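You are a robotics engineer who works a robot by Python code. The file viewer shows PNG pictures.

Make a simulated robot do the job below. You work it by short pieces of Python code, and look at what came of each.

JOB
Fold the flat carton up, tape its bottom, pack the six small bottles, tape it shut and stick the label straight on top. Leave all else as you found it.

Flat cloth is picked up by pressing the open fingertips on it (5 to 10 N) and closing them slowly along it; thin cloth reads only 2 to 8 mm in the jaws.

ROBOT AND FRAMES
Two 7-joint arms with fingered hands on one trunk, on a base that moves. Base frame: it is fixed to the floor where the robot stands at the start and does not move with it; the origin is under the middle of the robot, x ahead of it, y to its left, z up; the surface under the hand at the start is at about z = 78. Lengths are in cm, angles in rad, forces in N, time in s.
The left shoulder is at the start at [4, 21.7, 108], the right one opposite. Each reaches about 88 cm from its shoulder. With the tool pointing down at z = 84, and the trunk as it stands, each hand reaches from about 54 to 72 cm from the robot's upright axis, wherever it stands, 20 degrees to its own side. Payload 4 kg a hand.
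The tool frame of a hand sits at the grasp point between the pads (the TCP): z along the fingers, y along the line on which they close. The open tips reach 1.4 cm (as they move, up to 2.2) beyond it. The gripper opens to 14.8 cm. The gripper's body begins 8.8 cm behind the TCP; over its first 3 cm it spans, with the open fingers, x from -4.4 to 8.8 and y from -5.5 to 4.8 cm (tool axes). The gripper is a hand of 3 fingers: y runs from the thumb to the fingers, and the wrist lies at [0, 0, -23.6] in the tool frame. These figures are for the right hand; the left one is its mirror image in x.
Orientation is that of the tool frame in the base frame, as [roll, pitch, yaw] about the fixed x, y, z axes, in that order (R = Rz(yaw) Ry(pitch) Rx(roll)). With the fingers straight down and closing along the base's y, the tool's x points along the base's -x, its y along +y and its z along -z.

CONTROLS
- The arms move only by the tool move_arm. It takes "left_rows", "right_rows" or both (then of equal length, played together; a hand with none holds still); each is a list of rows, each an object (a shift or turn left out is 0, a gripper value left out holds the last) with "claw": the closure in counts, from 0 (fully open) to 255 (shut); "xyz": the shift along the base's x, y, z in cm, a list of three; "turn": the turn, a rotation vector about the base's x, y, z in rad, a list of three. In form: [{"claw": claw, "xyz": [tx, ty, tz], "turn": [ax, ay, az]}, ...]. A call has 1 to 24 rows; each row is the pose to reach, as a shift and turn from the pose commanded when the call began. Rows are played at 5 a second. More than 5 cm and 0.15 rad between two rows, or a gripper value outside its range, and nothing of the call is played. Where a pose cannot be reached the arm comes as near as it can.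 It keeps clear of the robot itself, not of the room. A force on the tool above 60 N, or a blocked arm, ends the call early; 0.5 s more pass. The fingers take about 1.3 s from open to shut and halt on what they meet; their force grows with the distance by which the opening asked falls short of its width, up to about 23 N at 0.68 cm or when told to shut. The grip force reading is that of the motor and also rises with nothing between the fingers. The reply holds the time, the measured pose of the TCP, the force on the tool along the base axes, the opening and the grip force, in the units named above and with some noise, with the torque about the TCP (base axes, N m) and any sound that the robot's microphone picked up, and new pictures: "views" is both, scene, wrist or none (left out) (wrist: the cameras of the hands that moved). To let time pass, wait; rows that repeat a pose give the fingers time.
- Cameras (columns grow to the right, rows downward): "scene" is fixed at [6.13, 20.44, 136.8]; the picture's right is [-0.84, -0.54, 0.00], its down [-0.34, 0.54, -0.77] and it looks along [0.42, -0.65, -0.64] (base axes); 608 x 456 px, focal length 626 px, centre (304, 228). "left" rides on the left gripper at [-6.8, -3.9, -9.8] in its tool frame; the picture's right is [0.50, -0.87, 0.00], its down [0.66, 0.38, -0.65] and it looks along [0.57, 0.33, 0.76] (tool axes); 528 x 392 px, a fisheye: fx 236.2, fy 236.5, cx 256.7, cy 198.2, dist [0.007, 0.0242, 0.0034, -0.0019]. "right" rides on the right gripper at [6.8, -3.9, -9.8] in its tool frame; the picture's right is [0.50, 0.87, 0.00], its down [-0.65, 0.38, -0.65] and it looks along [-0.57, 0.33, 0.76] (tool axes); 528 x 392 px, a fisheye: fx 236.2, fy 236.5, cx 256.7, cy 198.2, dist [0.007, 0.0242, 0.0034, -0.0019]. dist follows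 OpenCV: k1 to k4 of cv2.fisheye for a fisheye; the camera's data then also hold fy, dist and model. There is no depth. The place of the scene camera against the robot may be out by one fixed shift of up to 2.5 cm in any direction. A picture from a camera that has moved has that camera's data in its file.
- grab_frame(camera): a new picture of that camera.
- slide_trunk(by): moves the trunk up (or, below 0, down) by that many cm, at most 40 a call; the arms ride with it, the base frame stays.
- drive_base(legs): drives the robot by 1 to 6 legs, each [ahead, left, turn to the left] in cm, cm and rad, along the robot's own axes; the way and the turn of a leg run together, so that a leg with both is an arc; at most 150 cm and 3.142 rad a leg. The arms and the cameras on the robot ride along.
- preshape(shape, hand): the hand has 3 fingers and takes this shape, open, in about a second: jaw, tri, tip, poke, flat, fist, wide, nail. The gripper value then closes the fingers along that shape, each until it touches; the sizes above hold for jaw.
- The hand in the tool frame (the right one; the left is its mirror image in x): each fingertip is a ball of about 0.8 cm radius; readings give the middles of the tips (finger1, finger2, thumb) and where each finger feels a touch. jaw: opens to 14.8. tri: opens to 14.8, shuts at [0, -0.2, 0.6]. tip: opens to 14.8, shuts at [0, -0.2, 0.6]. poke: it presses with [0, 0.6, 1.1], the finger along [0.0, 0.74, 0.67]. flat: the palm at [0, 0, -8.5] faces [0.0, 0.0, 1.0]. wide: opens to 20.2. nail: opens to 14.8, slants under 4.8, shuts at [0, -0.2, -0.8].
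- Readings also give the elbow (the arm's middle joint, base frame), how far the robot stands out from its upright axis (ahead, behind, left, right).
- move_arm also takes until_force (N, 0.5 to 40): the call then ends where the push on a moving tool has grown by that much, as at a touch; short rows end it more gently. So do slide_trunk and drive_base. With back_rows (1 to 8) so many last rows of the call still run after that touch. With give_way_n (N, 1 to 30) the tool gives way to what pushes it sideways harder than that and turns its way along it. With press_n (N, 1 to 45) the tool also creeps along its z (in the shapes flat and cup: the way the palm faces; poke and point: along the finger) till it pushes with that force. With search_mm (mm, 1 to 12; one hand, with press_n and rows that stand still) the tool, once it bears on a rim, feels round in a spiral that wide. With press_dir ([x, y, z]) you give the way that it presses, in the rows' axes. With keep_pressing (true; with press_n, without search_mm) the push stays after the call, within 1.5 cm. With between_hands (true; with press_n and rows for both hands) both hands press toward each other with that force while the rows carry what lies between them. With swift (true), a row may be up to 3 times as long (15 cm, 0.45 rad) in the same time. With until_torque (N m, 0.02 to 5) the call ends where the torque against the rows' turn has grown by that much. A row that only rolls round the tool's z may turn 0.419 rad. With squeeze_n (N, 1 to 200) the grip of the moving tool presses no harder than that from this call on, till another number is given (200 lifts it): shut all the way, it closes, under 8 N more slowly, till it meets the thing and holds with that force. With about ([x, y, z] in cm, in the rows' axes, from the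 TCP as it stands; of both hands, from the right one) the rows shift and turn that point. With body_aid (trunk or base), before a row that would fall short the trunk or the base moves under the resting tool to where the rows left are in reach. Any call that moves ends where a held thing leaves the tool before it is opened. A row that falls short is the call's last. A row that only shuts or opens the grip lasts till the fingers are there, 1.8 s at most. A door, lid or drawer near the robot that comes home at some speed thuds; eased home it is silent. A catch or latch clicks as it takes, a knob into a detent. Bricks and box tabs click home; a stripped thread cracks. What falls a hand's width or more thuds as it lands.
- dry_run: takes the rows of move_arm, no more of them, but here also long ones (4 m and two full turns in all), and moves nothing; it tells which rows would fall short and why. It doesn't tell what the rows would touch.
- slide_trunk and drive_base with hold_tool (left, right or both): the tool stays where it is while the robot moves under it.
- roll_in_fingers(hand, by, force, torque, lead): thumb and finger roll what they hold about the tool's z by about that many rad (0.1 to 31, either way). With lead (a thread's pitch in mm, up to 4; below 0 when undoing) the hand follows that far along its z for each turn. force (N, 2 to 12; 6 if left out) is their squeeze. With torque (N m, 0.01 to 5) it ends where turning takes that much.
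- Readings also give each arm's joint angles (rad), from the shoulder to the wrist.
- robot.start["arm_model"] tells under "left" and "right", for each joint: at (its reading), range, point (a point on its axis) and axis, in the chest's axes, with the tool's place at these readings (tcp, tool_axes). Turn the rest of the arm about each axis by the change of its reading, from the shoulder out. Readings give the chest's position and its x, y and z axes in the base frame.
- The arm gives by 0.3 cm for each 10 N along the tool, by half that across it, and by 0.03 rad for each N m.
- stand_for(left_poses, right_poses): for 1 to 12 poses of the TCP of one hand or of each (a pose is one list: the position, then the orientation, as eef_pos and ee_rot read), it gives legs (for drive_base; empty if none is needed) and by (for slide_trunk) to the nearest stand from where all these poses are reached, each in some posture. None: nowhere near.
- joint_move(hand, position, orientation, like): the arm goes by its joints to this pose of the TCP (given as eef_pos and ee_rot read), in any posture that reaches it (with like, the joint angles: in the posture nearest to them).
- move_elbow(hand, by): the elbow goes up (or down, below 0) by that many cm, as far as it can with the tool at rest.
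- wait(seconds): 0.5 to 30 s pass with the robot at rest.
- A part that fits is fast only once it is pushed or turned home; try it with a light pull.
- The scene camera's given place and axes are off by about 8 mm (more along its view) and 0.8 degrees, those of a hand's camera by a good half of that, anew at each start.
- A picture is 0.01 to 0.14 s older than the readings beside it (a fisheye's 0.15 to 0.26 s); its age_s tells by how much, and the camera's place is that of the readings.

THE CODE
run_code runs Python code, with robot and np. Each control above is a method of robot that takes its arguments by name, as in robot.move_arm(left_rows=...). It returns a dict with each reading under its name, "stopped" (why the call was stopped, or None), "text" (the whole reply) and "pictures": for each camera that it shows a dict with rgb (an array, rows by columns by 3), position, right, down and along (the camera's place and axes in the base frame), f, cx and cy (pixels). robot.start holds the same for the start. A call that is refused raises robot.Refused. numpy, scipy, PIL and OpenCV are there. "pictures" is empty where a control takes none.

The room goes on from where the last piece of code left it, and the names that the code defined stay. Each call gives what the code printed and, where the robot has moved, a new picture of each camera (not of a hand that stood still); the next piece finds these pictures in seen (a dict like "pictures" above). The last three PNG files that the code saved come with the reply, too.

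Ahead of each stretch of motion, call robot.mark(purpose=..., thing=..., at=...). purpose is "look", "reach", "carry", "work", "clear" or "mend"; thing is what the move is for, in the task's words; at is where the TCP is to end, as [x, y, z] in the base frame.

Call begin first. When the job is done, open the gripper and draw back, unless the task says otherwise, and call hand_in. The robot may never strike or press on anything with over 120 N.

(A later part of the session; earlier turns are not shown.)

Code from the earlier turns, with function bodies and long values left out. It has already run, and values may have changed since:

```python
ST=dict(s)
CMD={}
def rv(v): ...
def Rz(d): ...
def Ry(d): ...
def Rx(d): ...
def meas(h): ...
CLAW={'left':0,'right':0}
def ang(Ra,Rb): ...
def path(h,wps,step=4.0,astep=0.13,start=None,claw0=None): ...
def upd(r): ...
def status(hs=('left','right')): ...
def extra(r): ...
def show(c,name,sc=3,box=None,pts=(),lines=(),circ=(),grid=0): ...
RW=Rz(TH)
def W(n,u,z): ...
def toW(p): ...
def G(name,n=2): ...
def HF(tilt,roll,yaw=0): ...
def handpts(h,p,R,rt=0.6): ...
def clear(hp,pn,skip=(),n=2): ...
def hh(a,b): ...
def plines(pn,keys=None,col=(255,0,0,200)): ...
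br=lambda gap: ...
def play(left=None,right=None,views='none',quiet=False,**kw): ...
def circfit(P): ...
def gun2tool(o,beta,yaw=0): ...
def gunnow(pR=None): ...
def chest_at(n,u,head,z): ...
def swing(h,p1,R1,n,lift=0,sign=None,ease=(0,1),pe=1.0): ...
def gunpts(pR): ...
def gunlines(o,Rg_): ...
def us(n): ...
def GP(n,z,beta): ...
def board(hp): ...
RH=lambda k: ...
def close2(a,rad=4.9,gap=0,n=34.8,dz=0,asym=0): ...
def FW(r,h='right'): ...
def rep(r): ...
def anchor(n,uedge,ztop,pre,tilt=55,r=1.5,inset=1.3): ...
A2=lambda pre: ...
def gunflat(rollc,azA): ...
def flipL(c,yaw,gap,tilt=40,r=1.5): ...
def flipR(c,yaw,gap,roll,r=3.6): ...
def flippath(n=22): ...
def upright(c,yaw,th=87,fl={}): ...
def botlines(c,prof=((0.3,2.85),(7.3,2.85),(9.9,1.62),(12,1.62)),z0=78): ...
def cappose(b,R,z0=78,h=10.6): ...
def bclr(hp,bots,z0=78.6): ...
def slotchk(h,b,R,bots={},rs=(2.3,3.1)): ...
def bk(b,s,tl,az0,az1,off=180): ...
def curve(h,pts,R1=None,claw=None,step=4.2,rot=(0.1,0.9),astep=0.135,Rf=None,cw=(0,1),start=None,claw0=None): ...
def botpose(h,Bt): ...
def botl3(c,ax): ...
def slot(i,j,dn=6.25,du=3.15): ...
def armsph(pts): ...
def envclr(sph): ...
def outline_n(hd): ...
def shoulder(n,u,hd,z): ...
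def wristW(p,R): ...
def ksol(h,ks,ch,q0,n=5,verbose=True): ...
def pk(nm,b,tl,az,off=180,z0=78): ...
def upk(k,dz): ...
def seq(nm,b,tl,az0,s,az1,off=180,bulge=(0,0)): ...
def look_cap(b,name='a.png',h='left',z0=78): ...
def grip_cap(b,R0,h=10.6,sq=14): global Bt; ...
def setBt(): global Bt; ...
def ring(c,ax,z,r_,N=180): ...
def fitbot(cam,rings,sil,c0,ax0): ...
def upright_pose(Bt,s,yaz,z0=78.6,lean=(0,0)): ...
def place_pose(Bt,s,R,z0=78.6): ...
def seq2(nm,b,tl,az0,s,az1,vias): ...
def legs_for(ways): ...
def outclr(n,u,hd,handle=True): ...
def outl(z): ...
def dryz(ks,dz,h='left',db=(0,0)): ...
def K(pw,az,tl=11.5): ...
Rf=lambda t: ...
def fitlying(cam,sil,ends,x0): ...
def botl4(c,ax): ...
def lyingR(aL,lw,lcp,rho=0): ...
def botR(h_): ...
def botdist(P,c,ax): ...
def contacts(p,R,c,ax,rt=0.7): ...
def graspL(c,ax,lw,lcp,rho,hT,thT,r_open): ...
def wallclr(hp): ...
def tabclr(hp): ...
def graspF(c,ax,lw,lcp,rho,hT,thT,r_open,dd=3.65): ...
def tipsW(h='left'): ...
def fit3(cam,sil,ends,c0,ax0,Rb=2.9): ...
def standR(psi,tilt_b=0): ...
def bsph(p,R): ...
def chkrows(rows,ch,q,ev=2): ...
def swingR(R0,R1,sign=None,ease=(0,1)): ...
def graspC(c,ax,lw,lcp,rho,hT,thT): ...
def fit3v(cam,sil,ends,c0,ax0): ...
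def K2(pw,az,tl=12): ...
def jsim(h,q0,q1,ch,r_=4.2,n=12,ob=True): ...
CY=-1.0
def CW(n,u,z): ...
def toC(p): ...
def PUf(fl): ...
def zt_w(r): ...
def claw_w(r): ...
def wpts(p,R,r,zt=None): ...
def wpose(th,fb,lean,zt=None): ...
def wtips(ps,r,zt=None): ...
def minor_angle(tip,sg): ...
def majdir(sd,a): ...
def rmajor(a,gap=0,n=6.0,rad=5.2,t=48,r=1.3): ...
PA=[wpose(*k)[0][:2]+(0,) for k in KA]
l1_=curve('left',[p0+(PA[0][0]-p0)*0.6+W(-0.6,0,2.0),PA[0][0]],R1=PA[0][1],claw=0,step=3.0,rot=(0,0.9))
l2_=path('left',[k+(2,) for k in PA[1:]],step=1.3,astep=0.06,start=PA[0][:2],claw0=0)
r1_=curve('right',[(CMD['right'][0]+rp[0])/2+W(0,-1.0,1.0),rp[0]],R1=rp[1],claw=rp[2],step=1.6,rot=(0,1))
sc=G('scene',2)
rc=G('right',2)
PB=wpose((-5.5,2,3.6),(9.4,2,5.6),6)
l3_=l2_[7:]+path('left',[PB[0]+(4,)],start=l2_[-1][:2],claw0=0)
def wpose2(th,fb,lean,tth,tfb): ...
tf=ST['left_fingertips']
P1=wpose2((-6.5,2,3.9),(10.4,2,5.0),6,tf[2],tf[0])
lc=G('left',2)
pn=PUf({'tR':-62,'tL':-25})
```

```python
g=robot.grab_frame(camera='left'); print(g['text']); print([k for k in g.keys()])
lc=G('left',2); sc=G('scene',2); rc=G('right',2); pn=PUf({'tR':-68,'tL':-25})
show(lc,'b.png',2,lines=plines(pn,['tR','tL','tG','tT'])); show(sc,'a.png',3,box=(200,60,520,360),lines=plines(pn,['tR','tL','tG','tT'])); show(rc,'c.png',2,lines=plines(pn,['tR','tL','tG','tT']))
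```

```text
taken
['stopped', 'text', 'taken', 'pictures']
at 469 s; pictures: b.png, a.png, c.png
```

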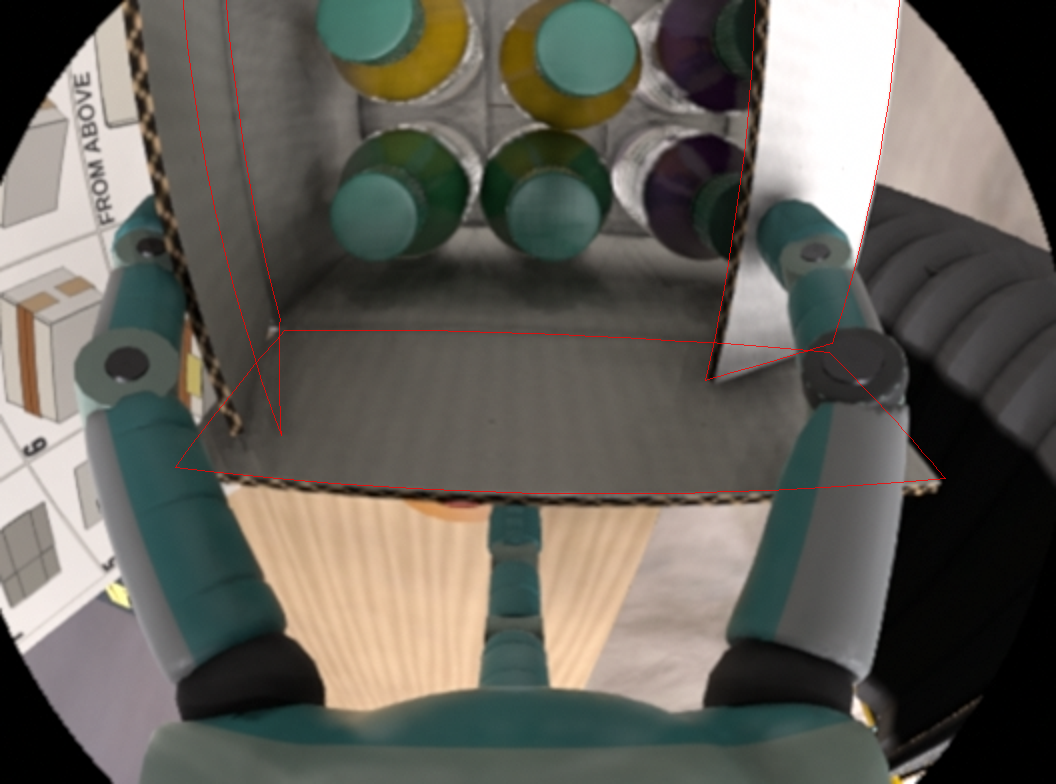

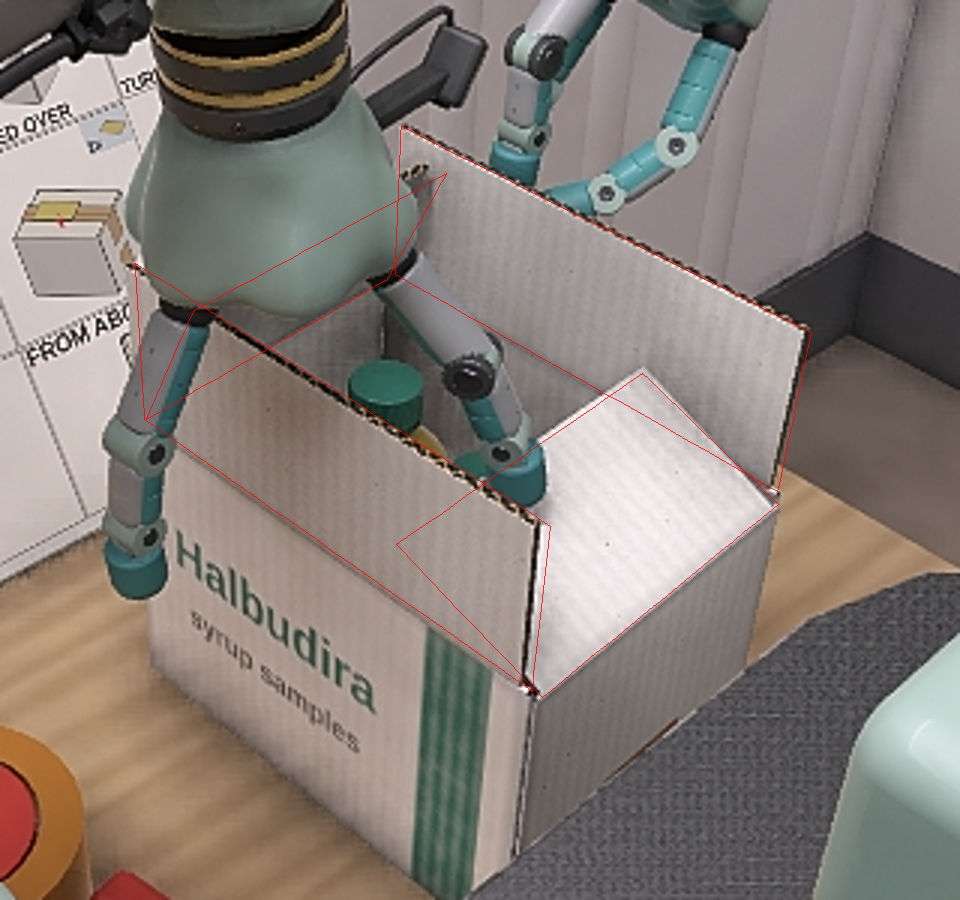

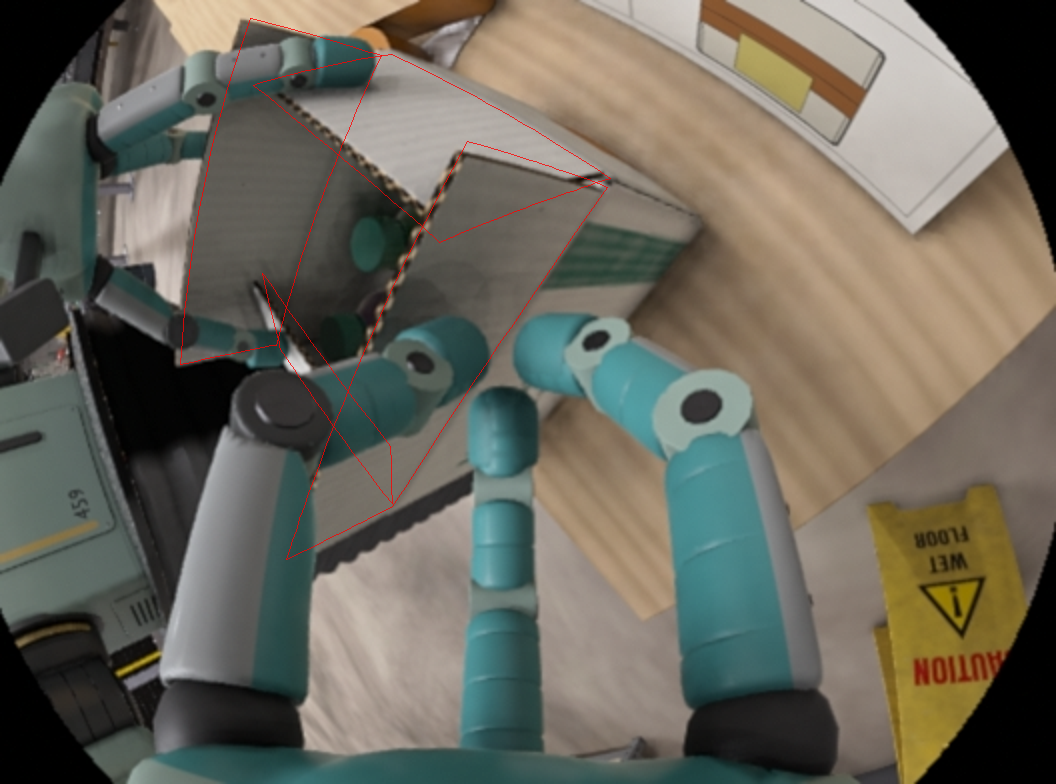

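```python
r=robot.wait(seconds=0.5); upd(r); extra(r); status(['left'])
def tipr(): return [(round(float(np.hypot(t[0],t[1])),2),t[2]) for t in ST['left_fingertips']]
def minors():
    t=[toC(x) for x in tipsW('left')]; o=[]
    for x,z in ((t[2][0]+10.63,t[2][2]),(10.45-t[0][0],t[0][2])):
        d=np.hypot(x,z); o.append((round(float(np.degrees(np.arctan2(x,z)+np.arcsin(1.08/d)))),round(float(d),1)))
    print('tips fb,fa,th',[x.round(2) for x in t],'N,F',o,'radii',tipr(),'gap',ST['left_finger_gap'],'claw %.0f'%CLAW['left'])
minors()
```

```text
> left_mean force: [1.89, 0.36, 4.1]
   > left_touch: [[-7.91, 4.31, -0.16], -, [-0.08, -7.79, 1.12]]
   > right_mean force: [-0.44, -0.28, -0.02]
left p [ 36.17 -23.35  95.49] z [-0.02 -0.11 -0.99] y [ 0.95  0.3  -0.06] F [1.8, 0.7, 4.4] T [-0.18, 0.13, 0.03] gap 15.19 gf 3.4 q [1.485, 0.002, -1.386, 1.58, -2.328, 2.005, -1.705] err 0.27 0.010
tips fb,fa,th [array([9.86, 2.37, 4.64]), array([ 1.06, 14.25,  2.32]), array([-5.53,  2.48,  3.61])] N,F [(65, 6.3), (21, 4.7)] radii [(9.62, -0.29), (7.61, 0.58), (8.06, 0.64)] gap 15.19 claw 64
at 470 s; pictures: scene, left
```

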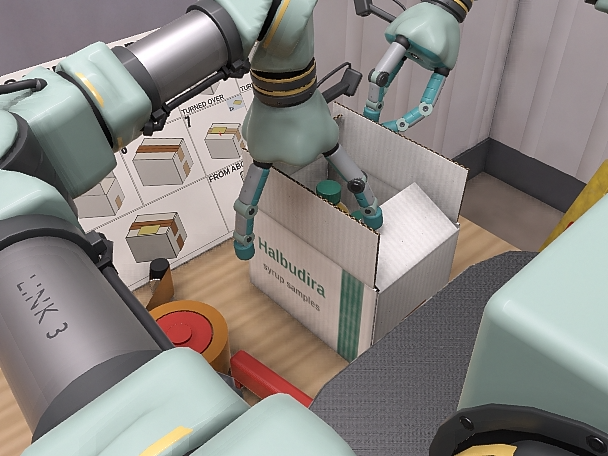

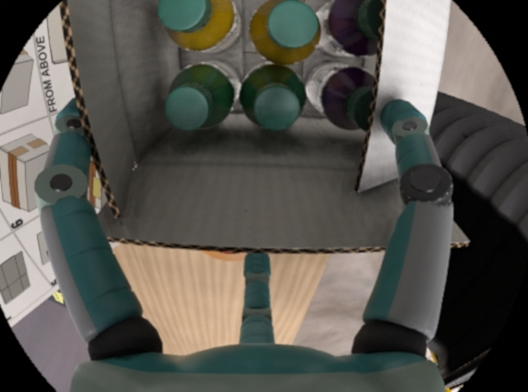

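```python
c0=CLAW['left']
M1=wpose((-7.1,2,3.7),(7.3,2,3.3),6,zt=0.45)[0]; M2=wpose((-7.2,1.9,1.25),(7.2,1.9,1.25),7,zt=0.45)[0]
print(toC(toW(CMD['left'][0])),toC(toW(M1[0])),toC(toW(M2[0])))
for M in (M1,M2): print(clear(wpts(M[0],M[1],8.2),{k:pn[k] for k in('tT','tG','T')},n=3))
l4_=curve('left',[M1[0],M2[0]],R1=M2[1],step=0.7,rot=(0,0.6))
print(len(l4_))
r=play(left=l4_+l4_[-1:]*1); minors()
lc=G('left',2); sc=G('scene',2); rc=G('right',2); pn=PUf({'tR':-88,'tL':-88})
show(lc,'b.png',2,lines=plines(pn,['tR','tL','tG','tT'])); show(sc,'a.png',3,box=(200,60,520,360),lines=plines(pn,['tR','tL','tG','tT'])); show(rc,'c.png',2,lines=plines(pn,['tR','tL','tG','tT']))
```

```text
[1.23 6.77 3.54] [0.1  6.18 3.51] [-0.    6.08  1.19]
[(2.8, 'fb0', 'tT'), (5.0, 'fb2', 'T'), (7.6, 'cam', 'tG')]
[(1.7, 'body', 'tT'), (4.4, 'fb2', 'T'), (6.2, 'cam', 'tG')]
6
   > left_touch: [[-8.2, 4.9, -0.07], -, [0.15, -7.57, 1.33]]
   > left joints allow a turn about the tool's z of: [1.396, -5.061]
left p [ 34.95 -23.93  93.38] z [-0.01 -0.14 -0.99] y [ 0.96  0.29 -0.05] F [3.2, -1.0, 11.6] T [-0.63, -0.25, 0.36] gap 15.04 gf 4.8 q [1.438, 0.0, -1.401, 1.63, -2.36, 1.957, -1.655] err 0.59 0.031
tips fb,fa,th [array([9.06, 1.36, 3.04]), array([ 0.17, 12.46, -0.16]), array([-6.42,  1.94,  1.4 ])] N,F [(86, 4.4), (43, 3.3)] radii [(9.96, -0.53), (6.75, 0.9), (7.76, 0.69)] gap 15.04 claw 64
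at 472 s; pictures: scene, left, b.png, a.png, c.png
```

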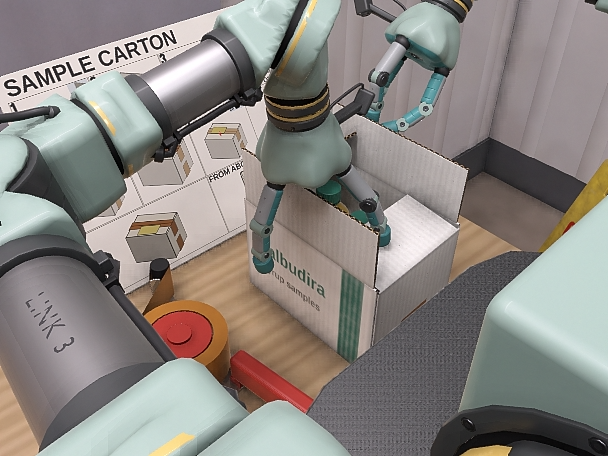

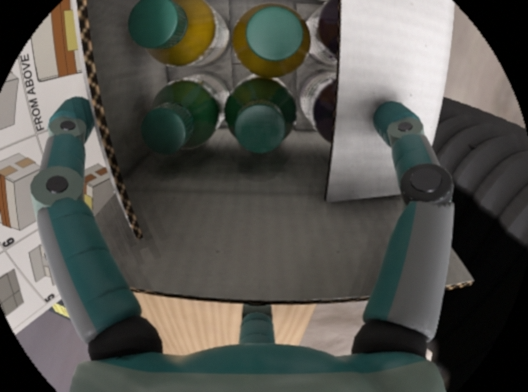

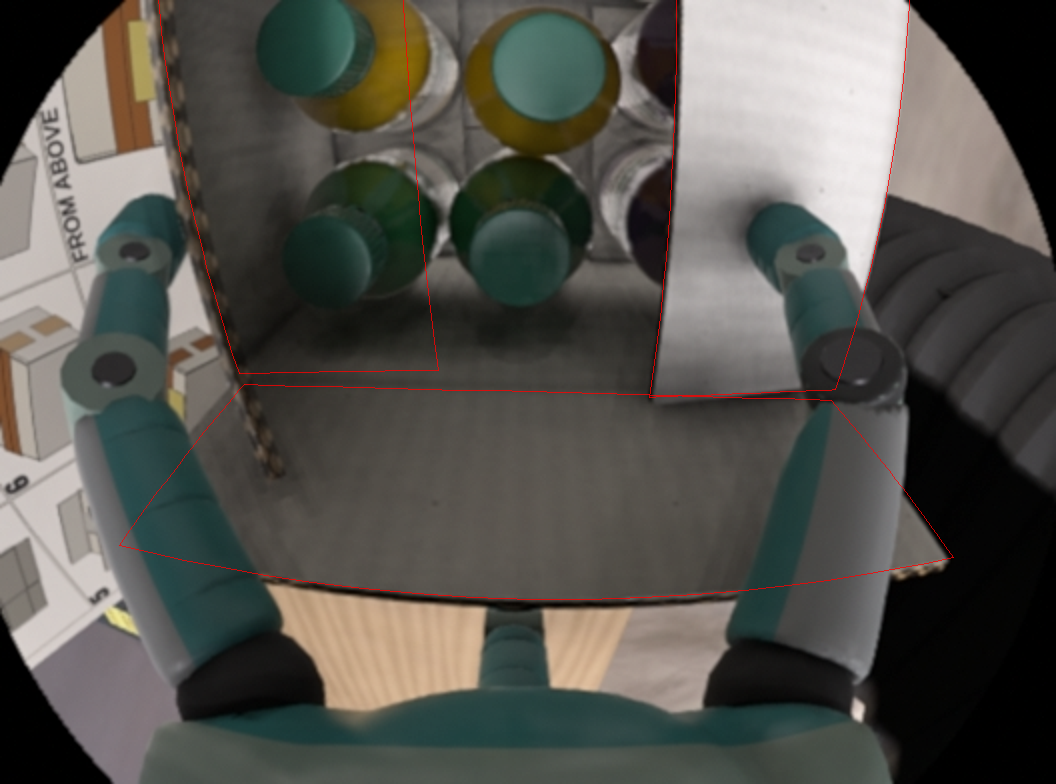

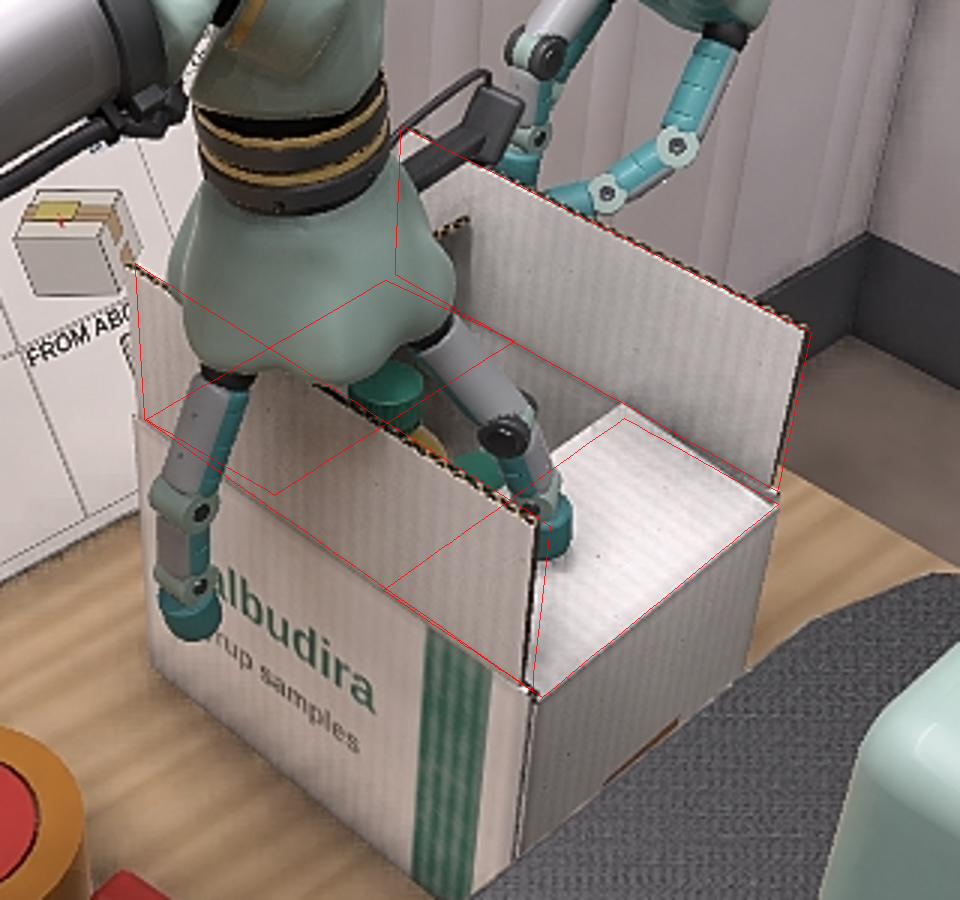

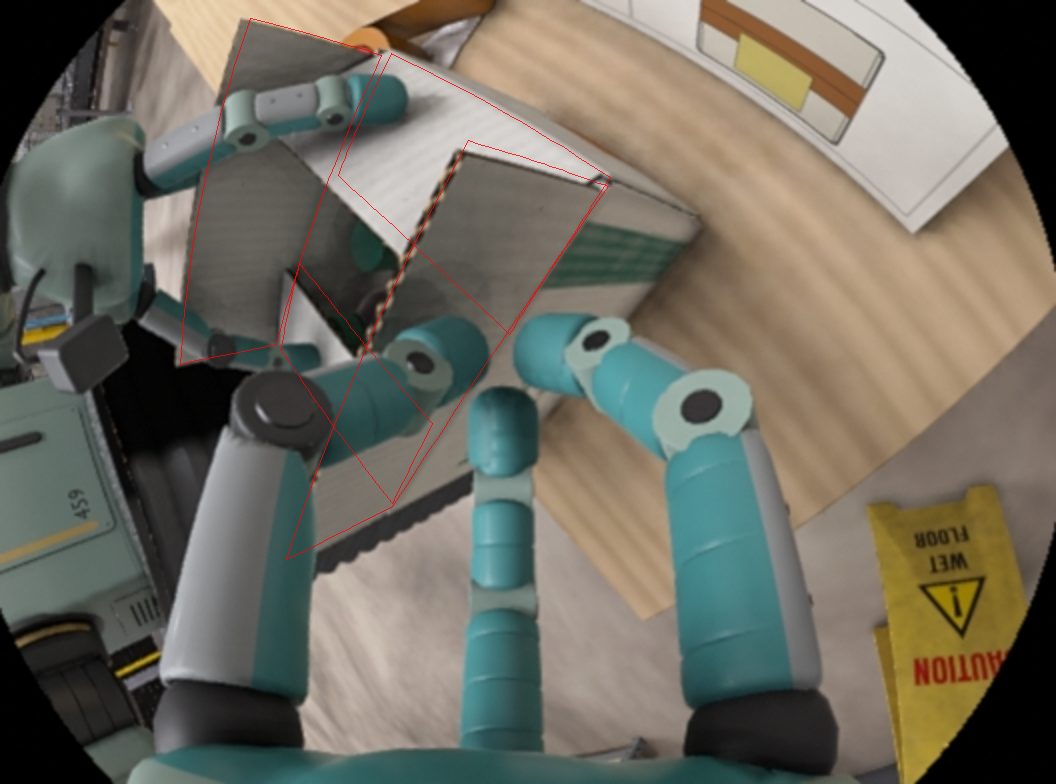

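```python
M3=wpose((-7.5,1.9,1.3),(6.9,1.9,0.7),7,zt=0.45)[0]
r=play(left=path('left',[(M3[0],M3[1],88,5),(None,None,88,2)]),squeeze_n=14); minors()
lc=G('left',2); sc=G('scene',2); rc=G('right',2); pn=PUf({'tR':-88,'tL':-88})
show(lc,'b.png',2,lines=plines(pn,['tR','tL','tG','tT'])); show(rc,'c.png',2,lines=plines(pn,['tR','tL','tG','tT']))
```

```text
> left_mean force: [2.64, 0.14, 11.18]
   > left_touch: [[-8.06, 4.63, 0.15], -, [0.05, -7.4, 1.44]]
   > right_mean force: [0.08, -0.02, 0.62]
   > left joints allow a turn about the tool's z of: [1.396, -5.061]
left p [ 34.75 -23.79  93.4 ] z [-0.06 -0.14 -0.99] y [ 0.96  0.28 -0.09] F [2.2, 0.1, 10.5] T [-0.56, -0.26, 0.27] gap 15.02 gf 5.1 q [1.417, -0.002, -1.379, 1.606, -2.354, 1.981, -1.693] err 0.85 0.032
tips fb,fa,th [array([8.41, 1.37, 2.45]), array([-0.09, 12.54, -0.17]), array([-6.42,  2.11,  1.63])] N,F [(83, 4.5), (60, 3.2)] radii [(9.57, -0.24), (6.75, 0.9), (7.51, 0.77)] gap 15.02 claw 88
at 474 s; pictures: scene, b.png, c.png
```

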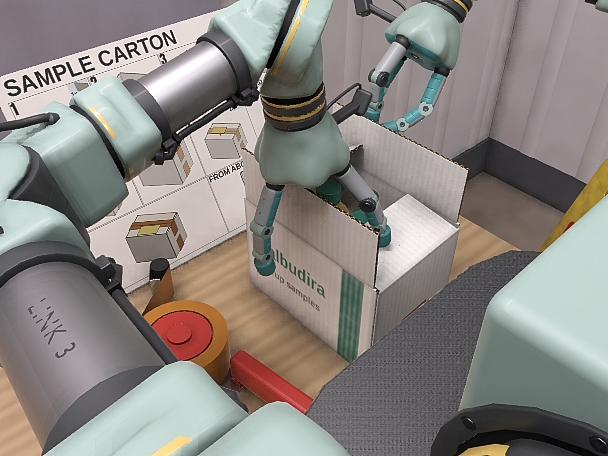

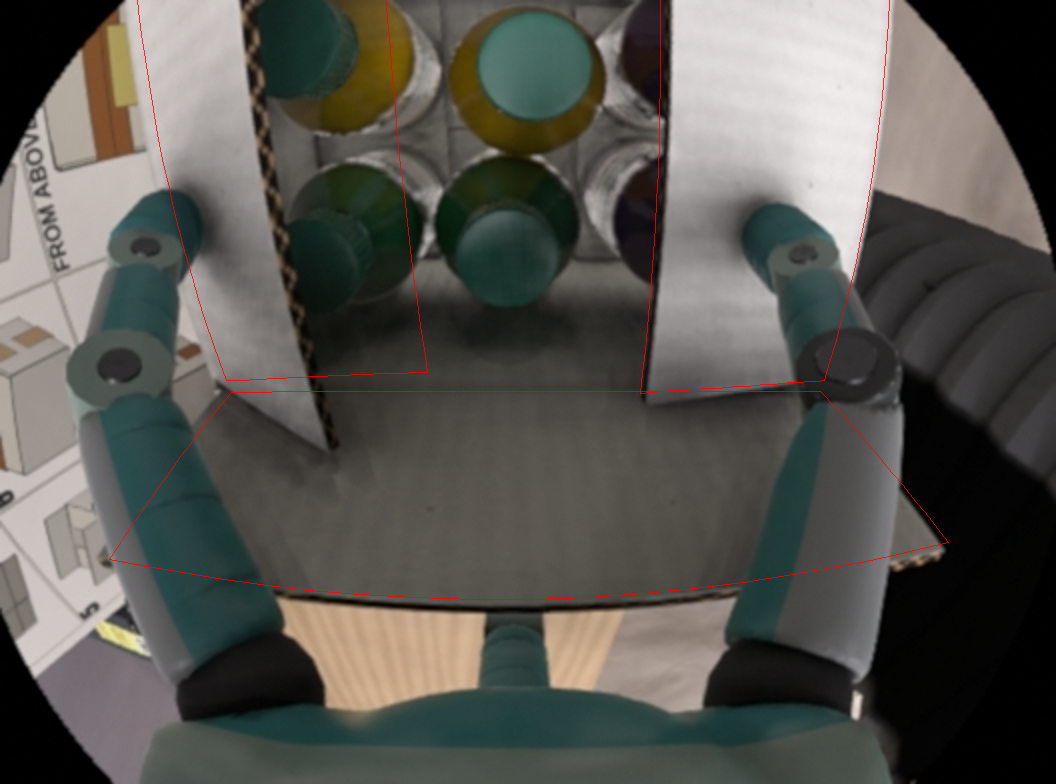

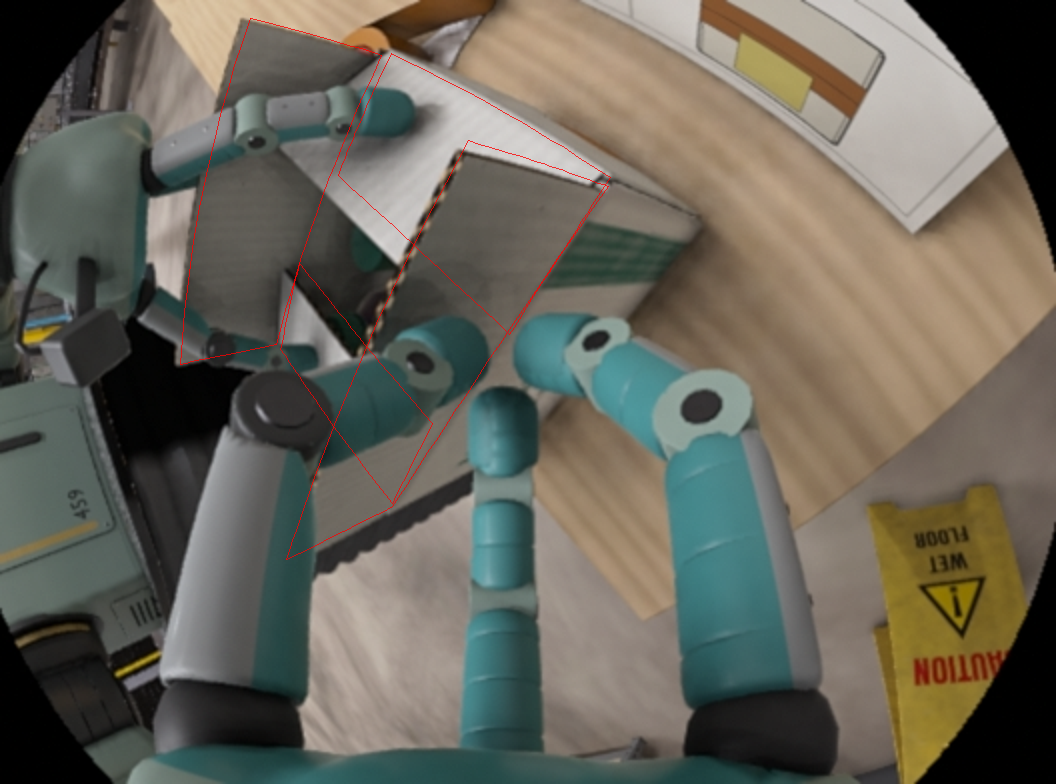

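```python
p,R=CMD['left']; dR=RW@Rz(CY)@Ry(3.5)@RW.T
M4=(p+W(-0.6,0.2,-0.9),dR@R)
print(clear(wpts(M4[0],M4[1],7.5),{k:pn[k] for k in('tT','tG','T')},n=3))
r=play(left=path('left',[(M4[0],M4[1],88,4),(None,None,88,1)])); minors()
lc=G('left',2); sc=G('scene',2); rc=G('right',2); pn=PUf({'tR':-88,'tL':-88})
show(lc,'b.png',2,lines=plines(pn,['tR','tL','tG','tT'])); show(rc,'c.png',2,lines=plines(pn,['tR','tL','tG','tT']));show(sc,'a.png',3,box=(200,60,520,360),lines=plines(pn,['tR','tL','tG','tT']))
```

```text
[(0.5, 'body', 'tT'), (3.6, 'fb1', 'T'), (5.7, 'cam', 'tG')]
   > left_touch: [[-7.26, 4.69, 1.27], -, [0.41, -6.87, 1.49]]
   > left joints allow a turn about the tool's z of: [1.396, -5.061]
left p [ 34.03 -23.65  92.59] z [-0.12 -0.12 -0.99] y [ 0.95  0.26 -0.15] F [-0.5, -2.6, 17.4] T [-0.78, -0.29, 0.04] gap 12.44 gf 7.7 q [1.398, -0.003, -1.377, 1.571, -2.306, 1.977, -1.744] err 0.94 0.030
tips fb,fa,th [array([6.05, 1.8 , 0.37]), array([-0.79, 10.61, -0.69]), array([-6.41,  2.64,  1.12])] N,F [(89, 4.4), (99, 4.4)] radii [(7.9, 0.53), (4.84, 0.89), (6.58, 0.75)] gap 12.44 claw 88
at 475 s; pictures: scene, left, b.png, c.png, a.png
```

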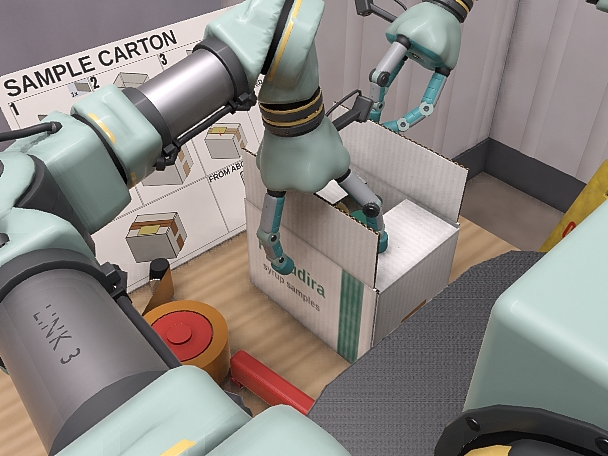

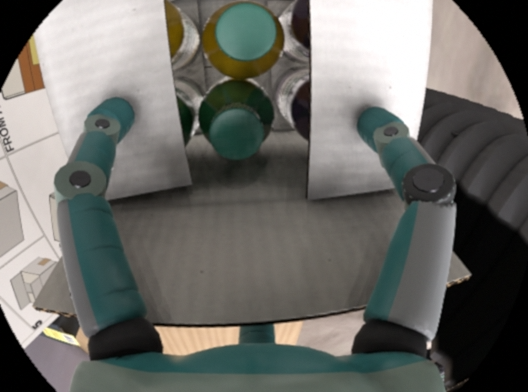

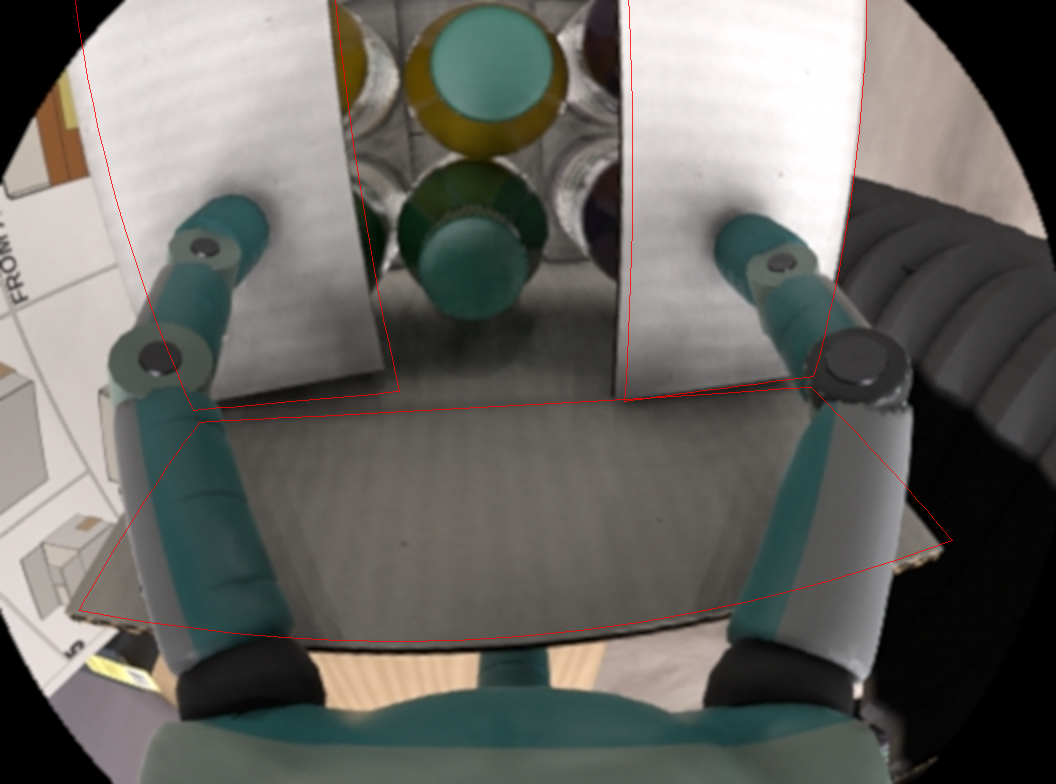

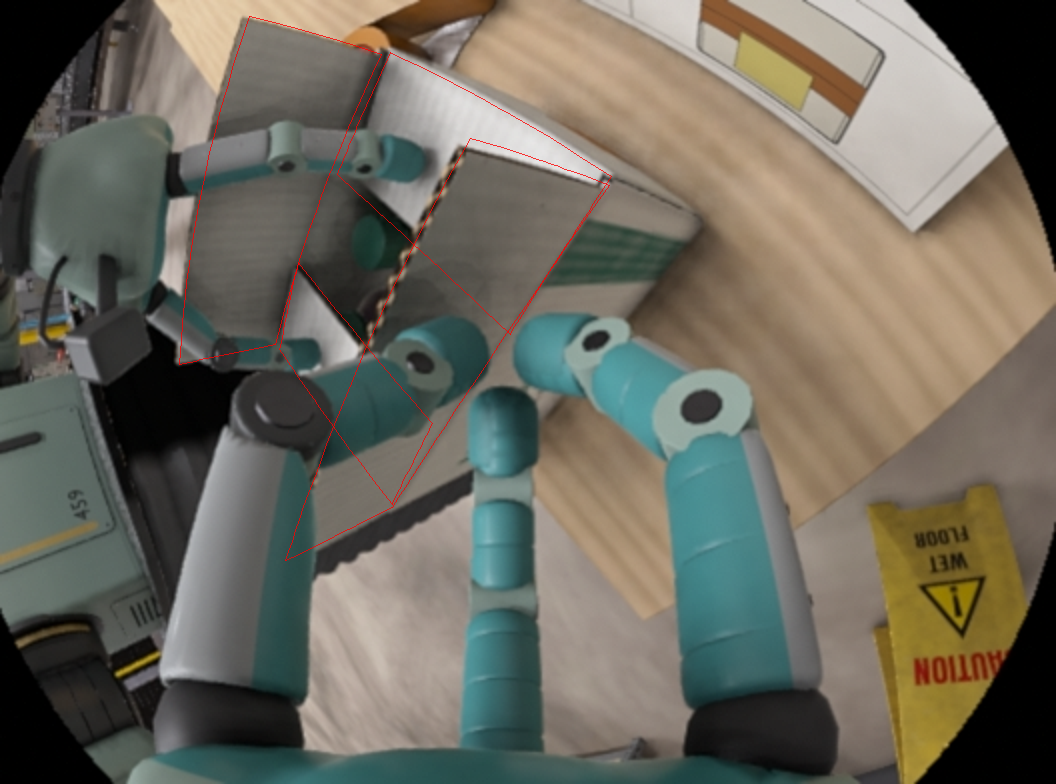

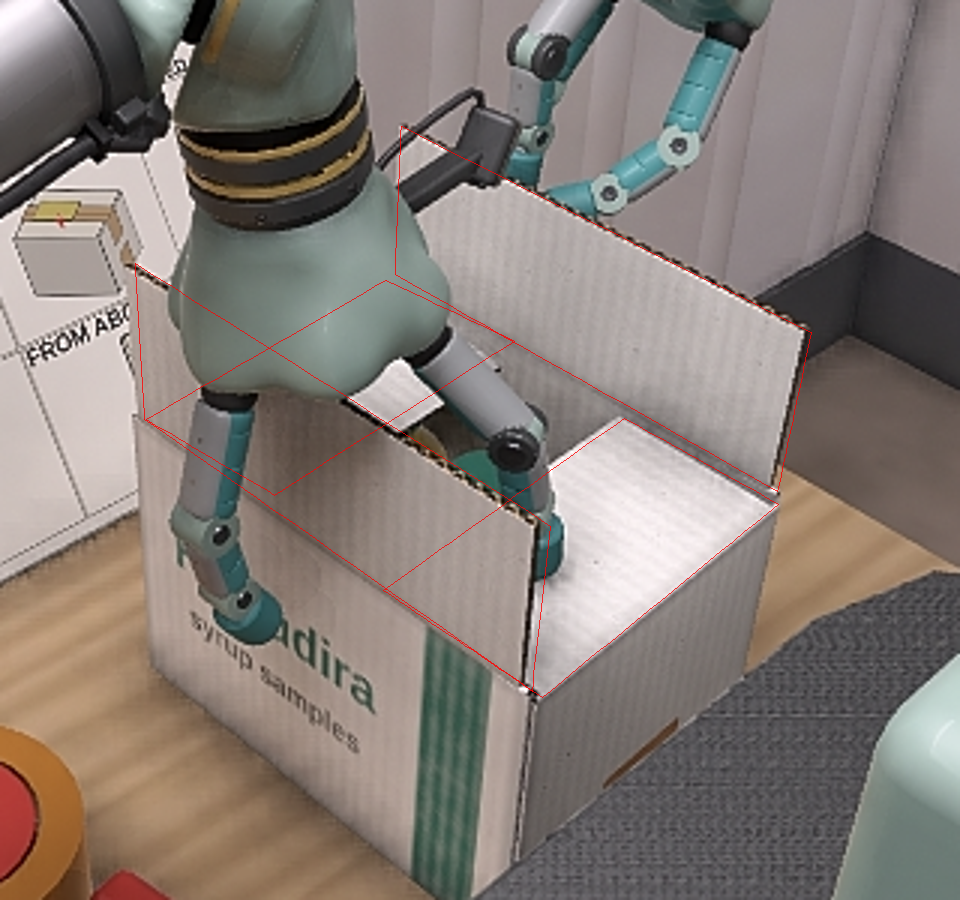

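```python
pL,RL=meas('left'); hp=wpts(pL,RL,7.6)
ra=[rmajor(a,gap=g) for a,g in [(0,0.2),(7,0),(15,0),(24,0),(33,0),(42,0),(51,0),(60,0),(68,0),(76,-0.05),(83,-0.1),(88,-0.15),(90,-0.2)]]
for q in ra[::4]: print(hh(hp,handpts('right',q[0],q[1],1.3)),toC(toW(q[0])).round(2))
robot.mark(purpose='work',thing='right long top flap of the carton',at=[float(x) for x in ra[-1][0]])
r=play(right=ra+ra[-1:]); status(['left']); minors(); print([toC(t).round(2) for t in tipsW('right')])
lc=G('left',2); sc=G('scene',2); rc=G('right',2); pn=PUf({'tR':-90,'tL':-95,'tG':-90})
show(lc,'b.png',2,lines=plines(pn,['tR','tL','tG','tT'])); show(rc,'c.png',2,lines=plines(pn,['tR','tL','tG','tT']));show(sc,'a.png',3,box=(200,60,520,360),lines=plines(pn,['tR','tL','tG','tT']))
```

```text
(7.5, 'cam', 'th0') [  6.   -10.04   5.95]
(4.6, 'cam', 'th0') [ 6.   -6.15  5.88]
(3.1, 'fb1', 'th2') [ 6.   -3.46  3.91]
(1.8, 'fb2', 'th2') [ 6.   -2.59  2.07]
   > left_touch: [[-7.35, 4.42, 1.15], -, -]
   > right_touch: [[0.73, 0.83, 1.47], [-0.79, 0.91, 1.54], -]
   > right joints allow a turn about the tool's z of: [4.363, -1.571]
right p [ 38.44 -33.49  94.  ] z [ 0.17  0.65 -0.74] y [-0.18 -0.72 -0.67] F [-0.2, -1.2, 4.8] T [0.04, -0.01, 0.0] gap 0.88 gf 0.1 q [1.157, 1.014, -1.136, 1.731, -1.604, 1.452, -1.386] err 0.24 0.004
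left p [ 34.1  -23.35  92.32] z [-0.1  -0.12 -0.99] y [ 0.96  0.25 -0.13] F [-0.6, 0.8, 11.5] T [-0.69, -0.7, 0.0] gap 13.24 gf 0.6 q [1.4, -0.003, -1.386, 1.58, -2.318, 1.974, -1.74] err 0.62 0.039
tips fb,fa,th [array([6.07, 1.89, 0.38]), array([-0.58, 13.33, -1.1 ]), array([-6.98,  2.69,  0.98])] N,F [(92, 3.8), (99, 4.4)] radii [(8.04, 0.37), (7.24, 0.7), (7.23, 0.59)] gap 13.24 claw 88
[array([ 7.01, -2.52,  1.49]), array([ 4.88, -2.6 ,  1.48]), array([ 5.99, -1.33,  2.76])]
at 479 s; pictures: scene, right, left, b.png, c.png, a.png
```

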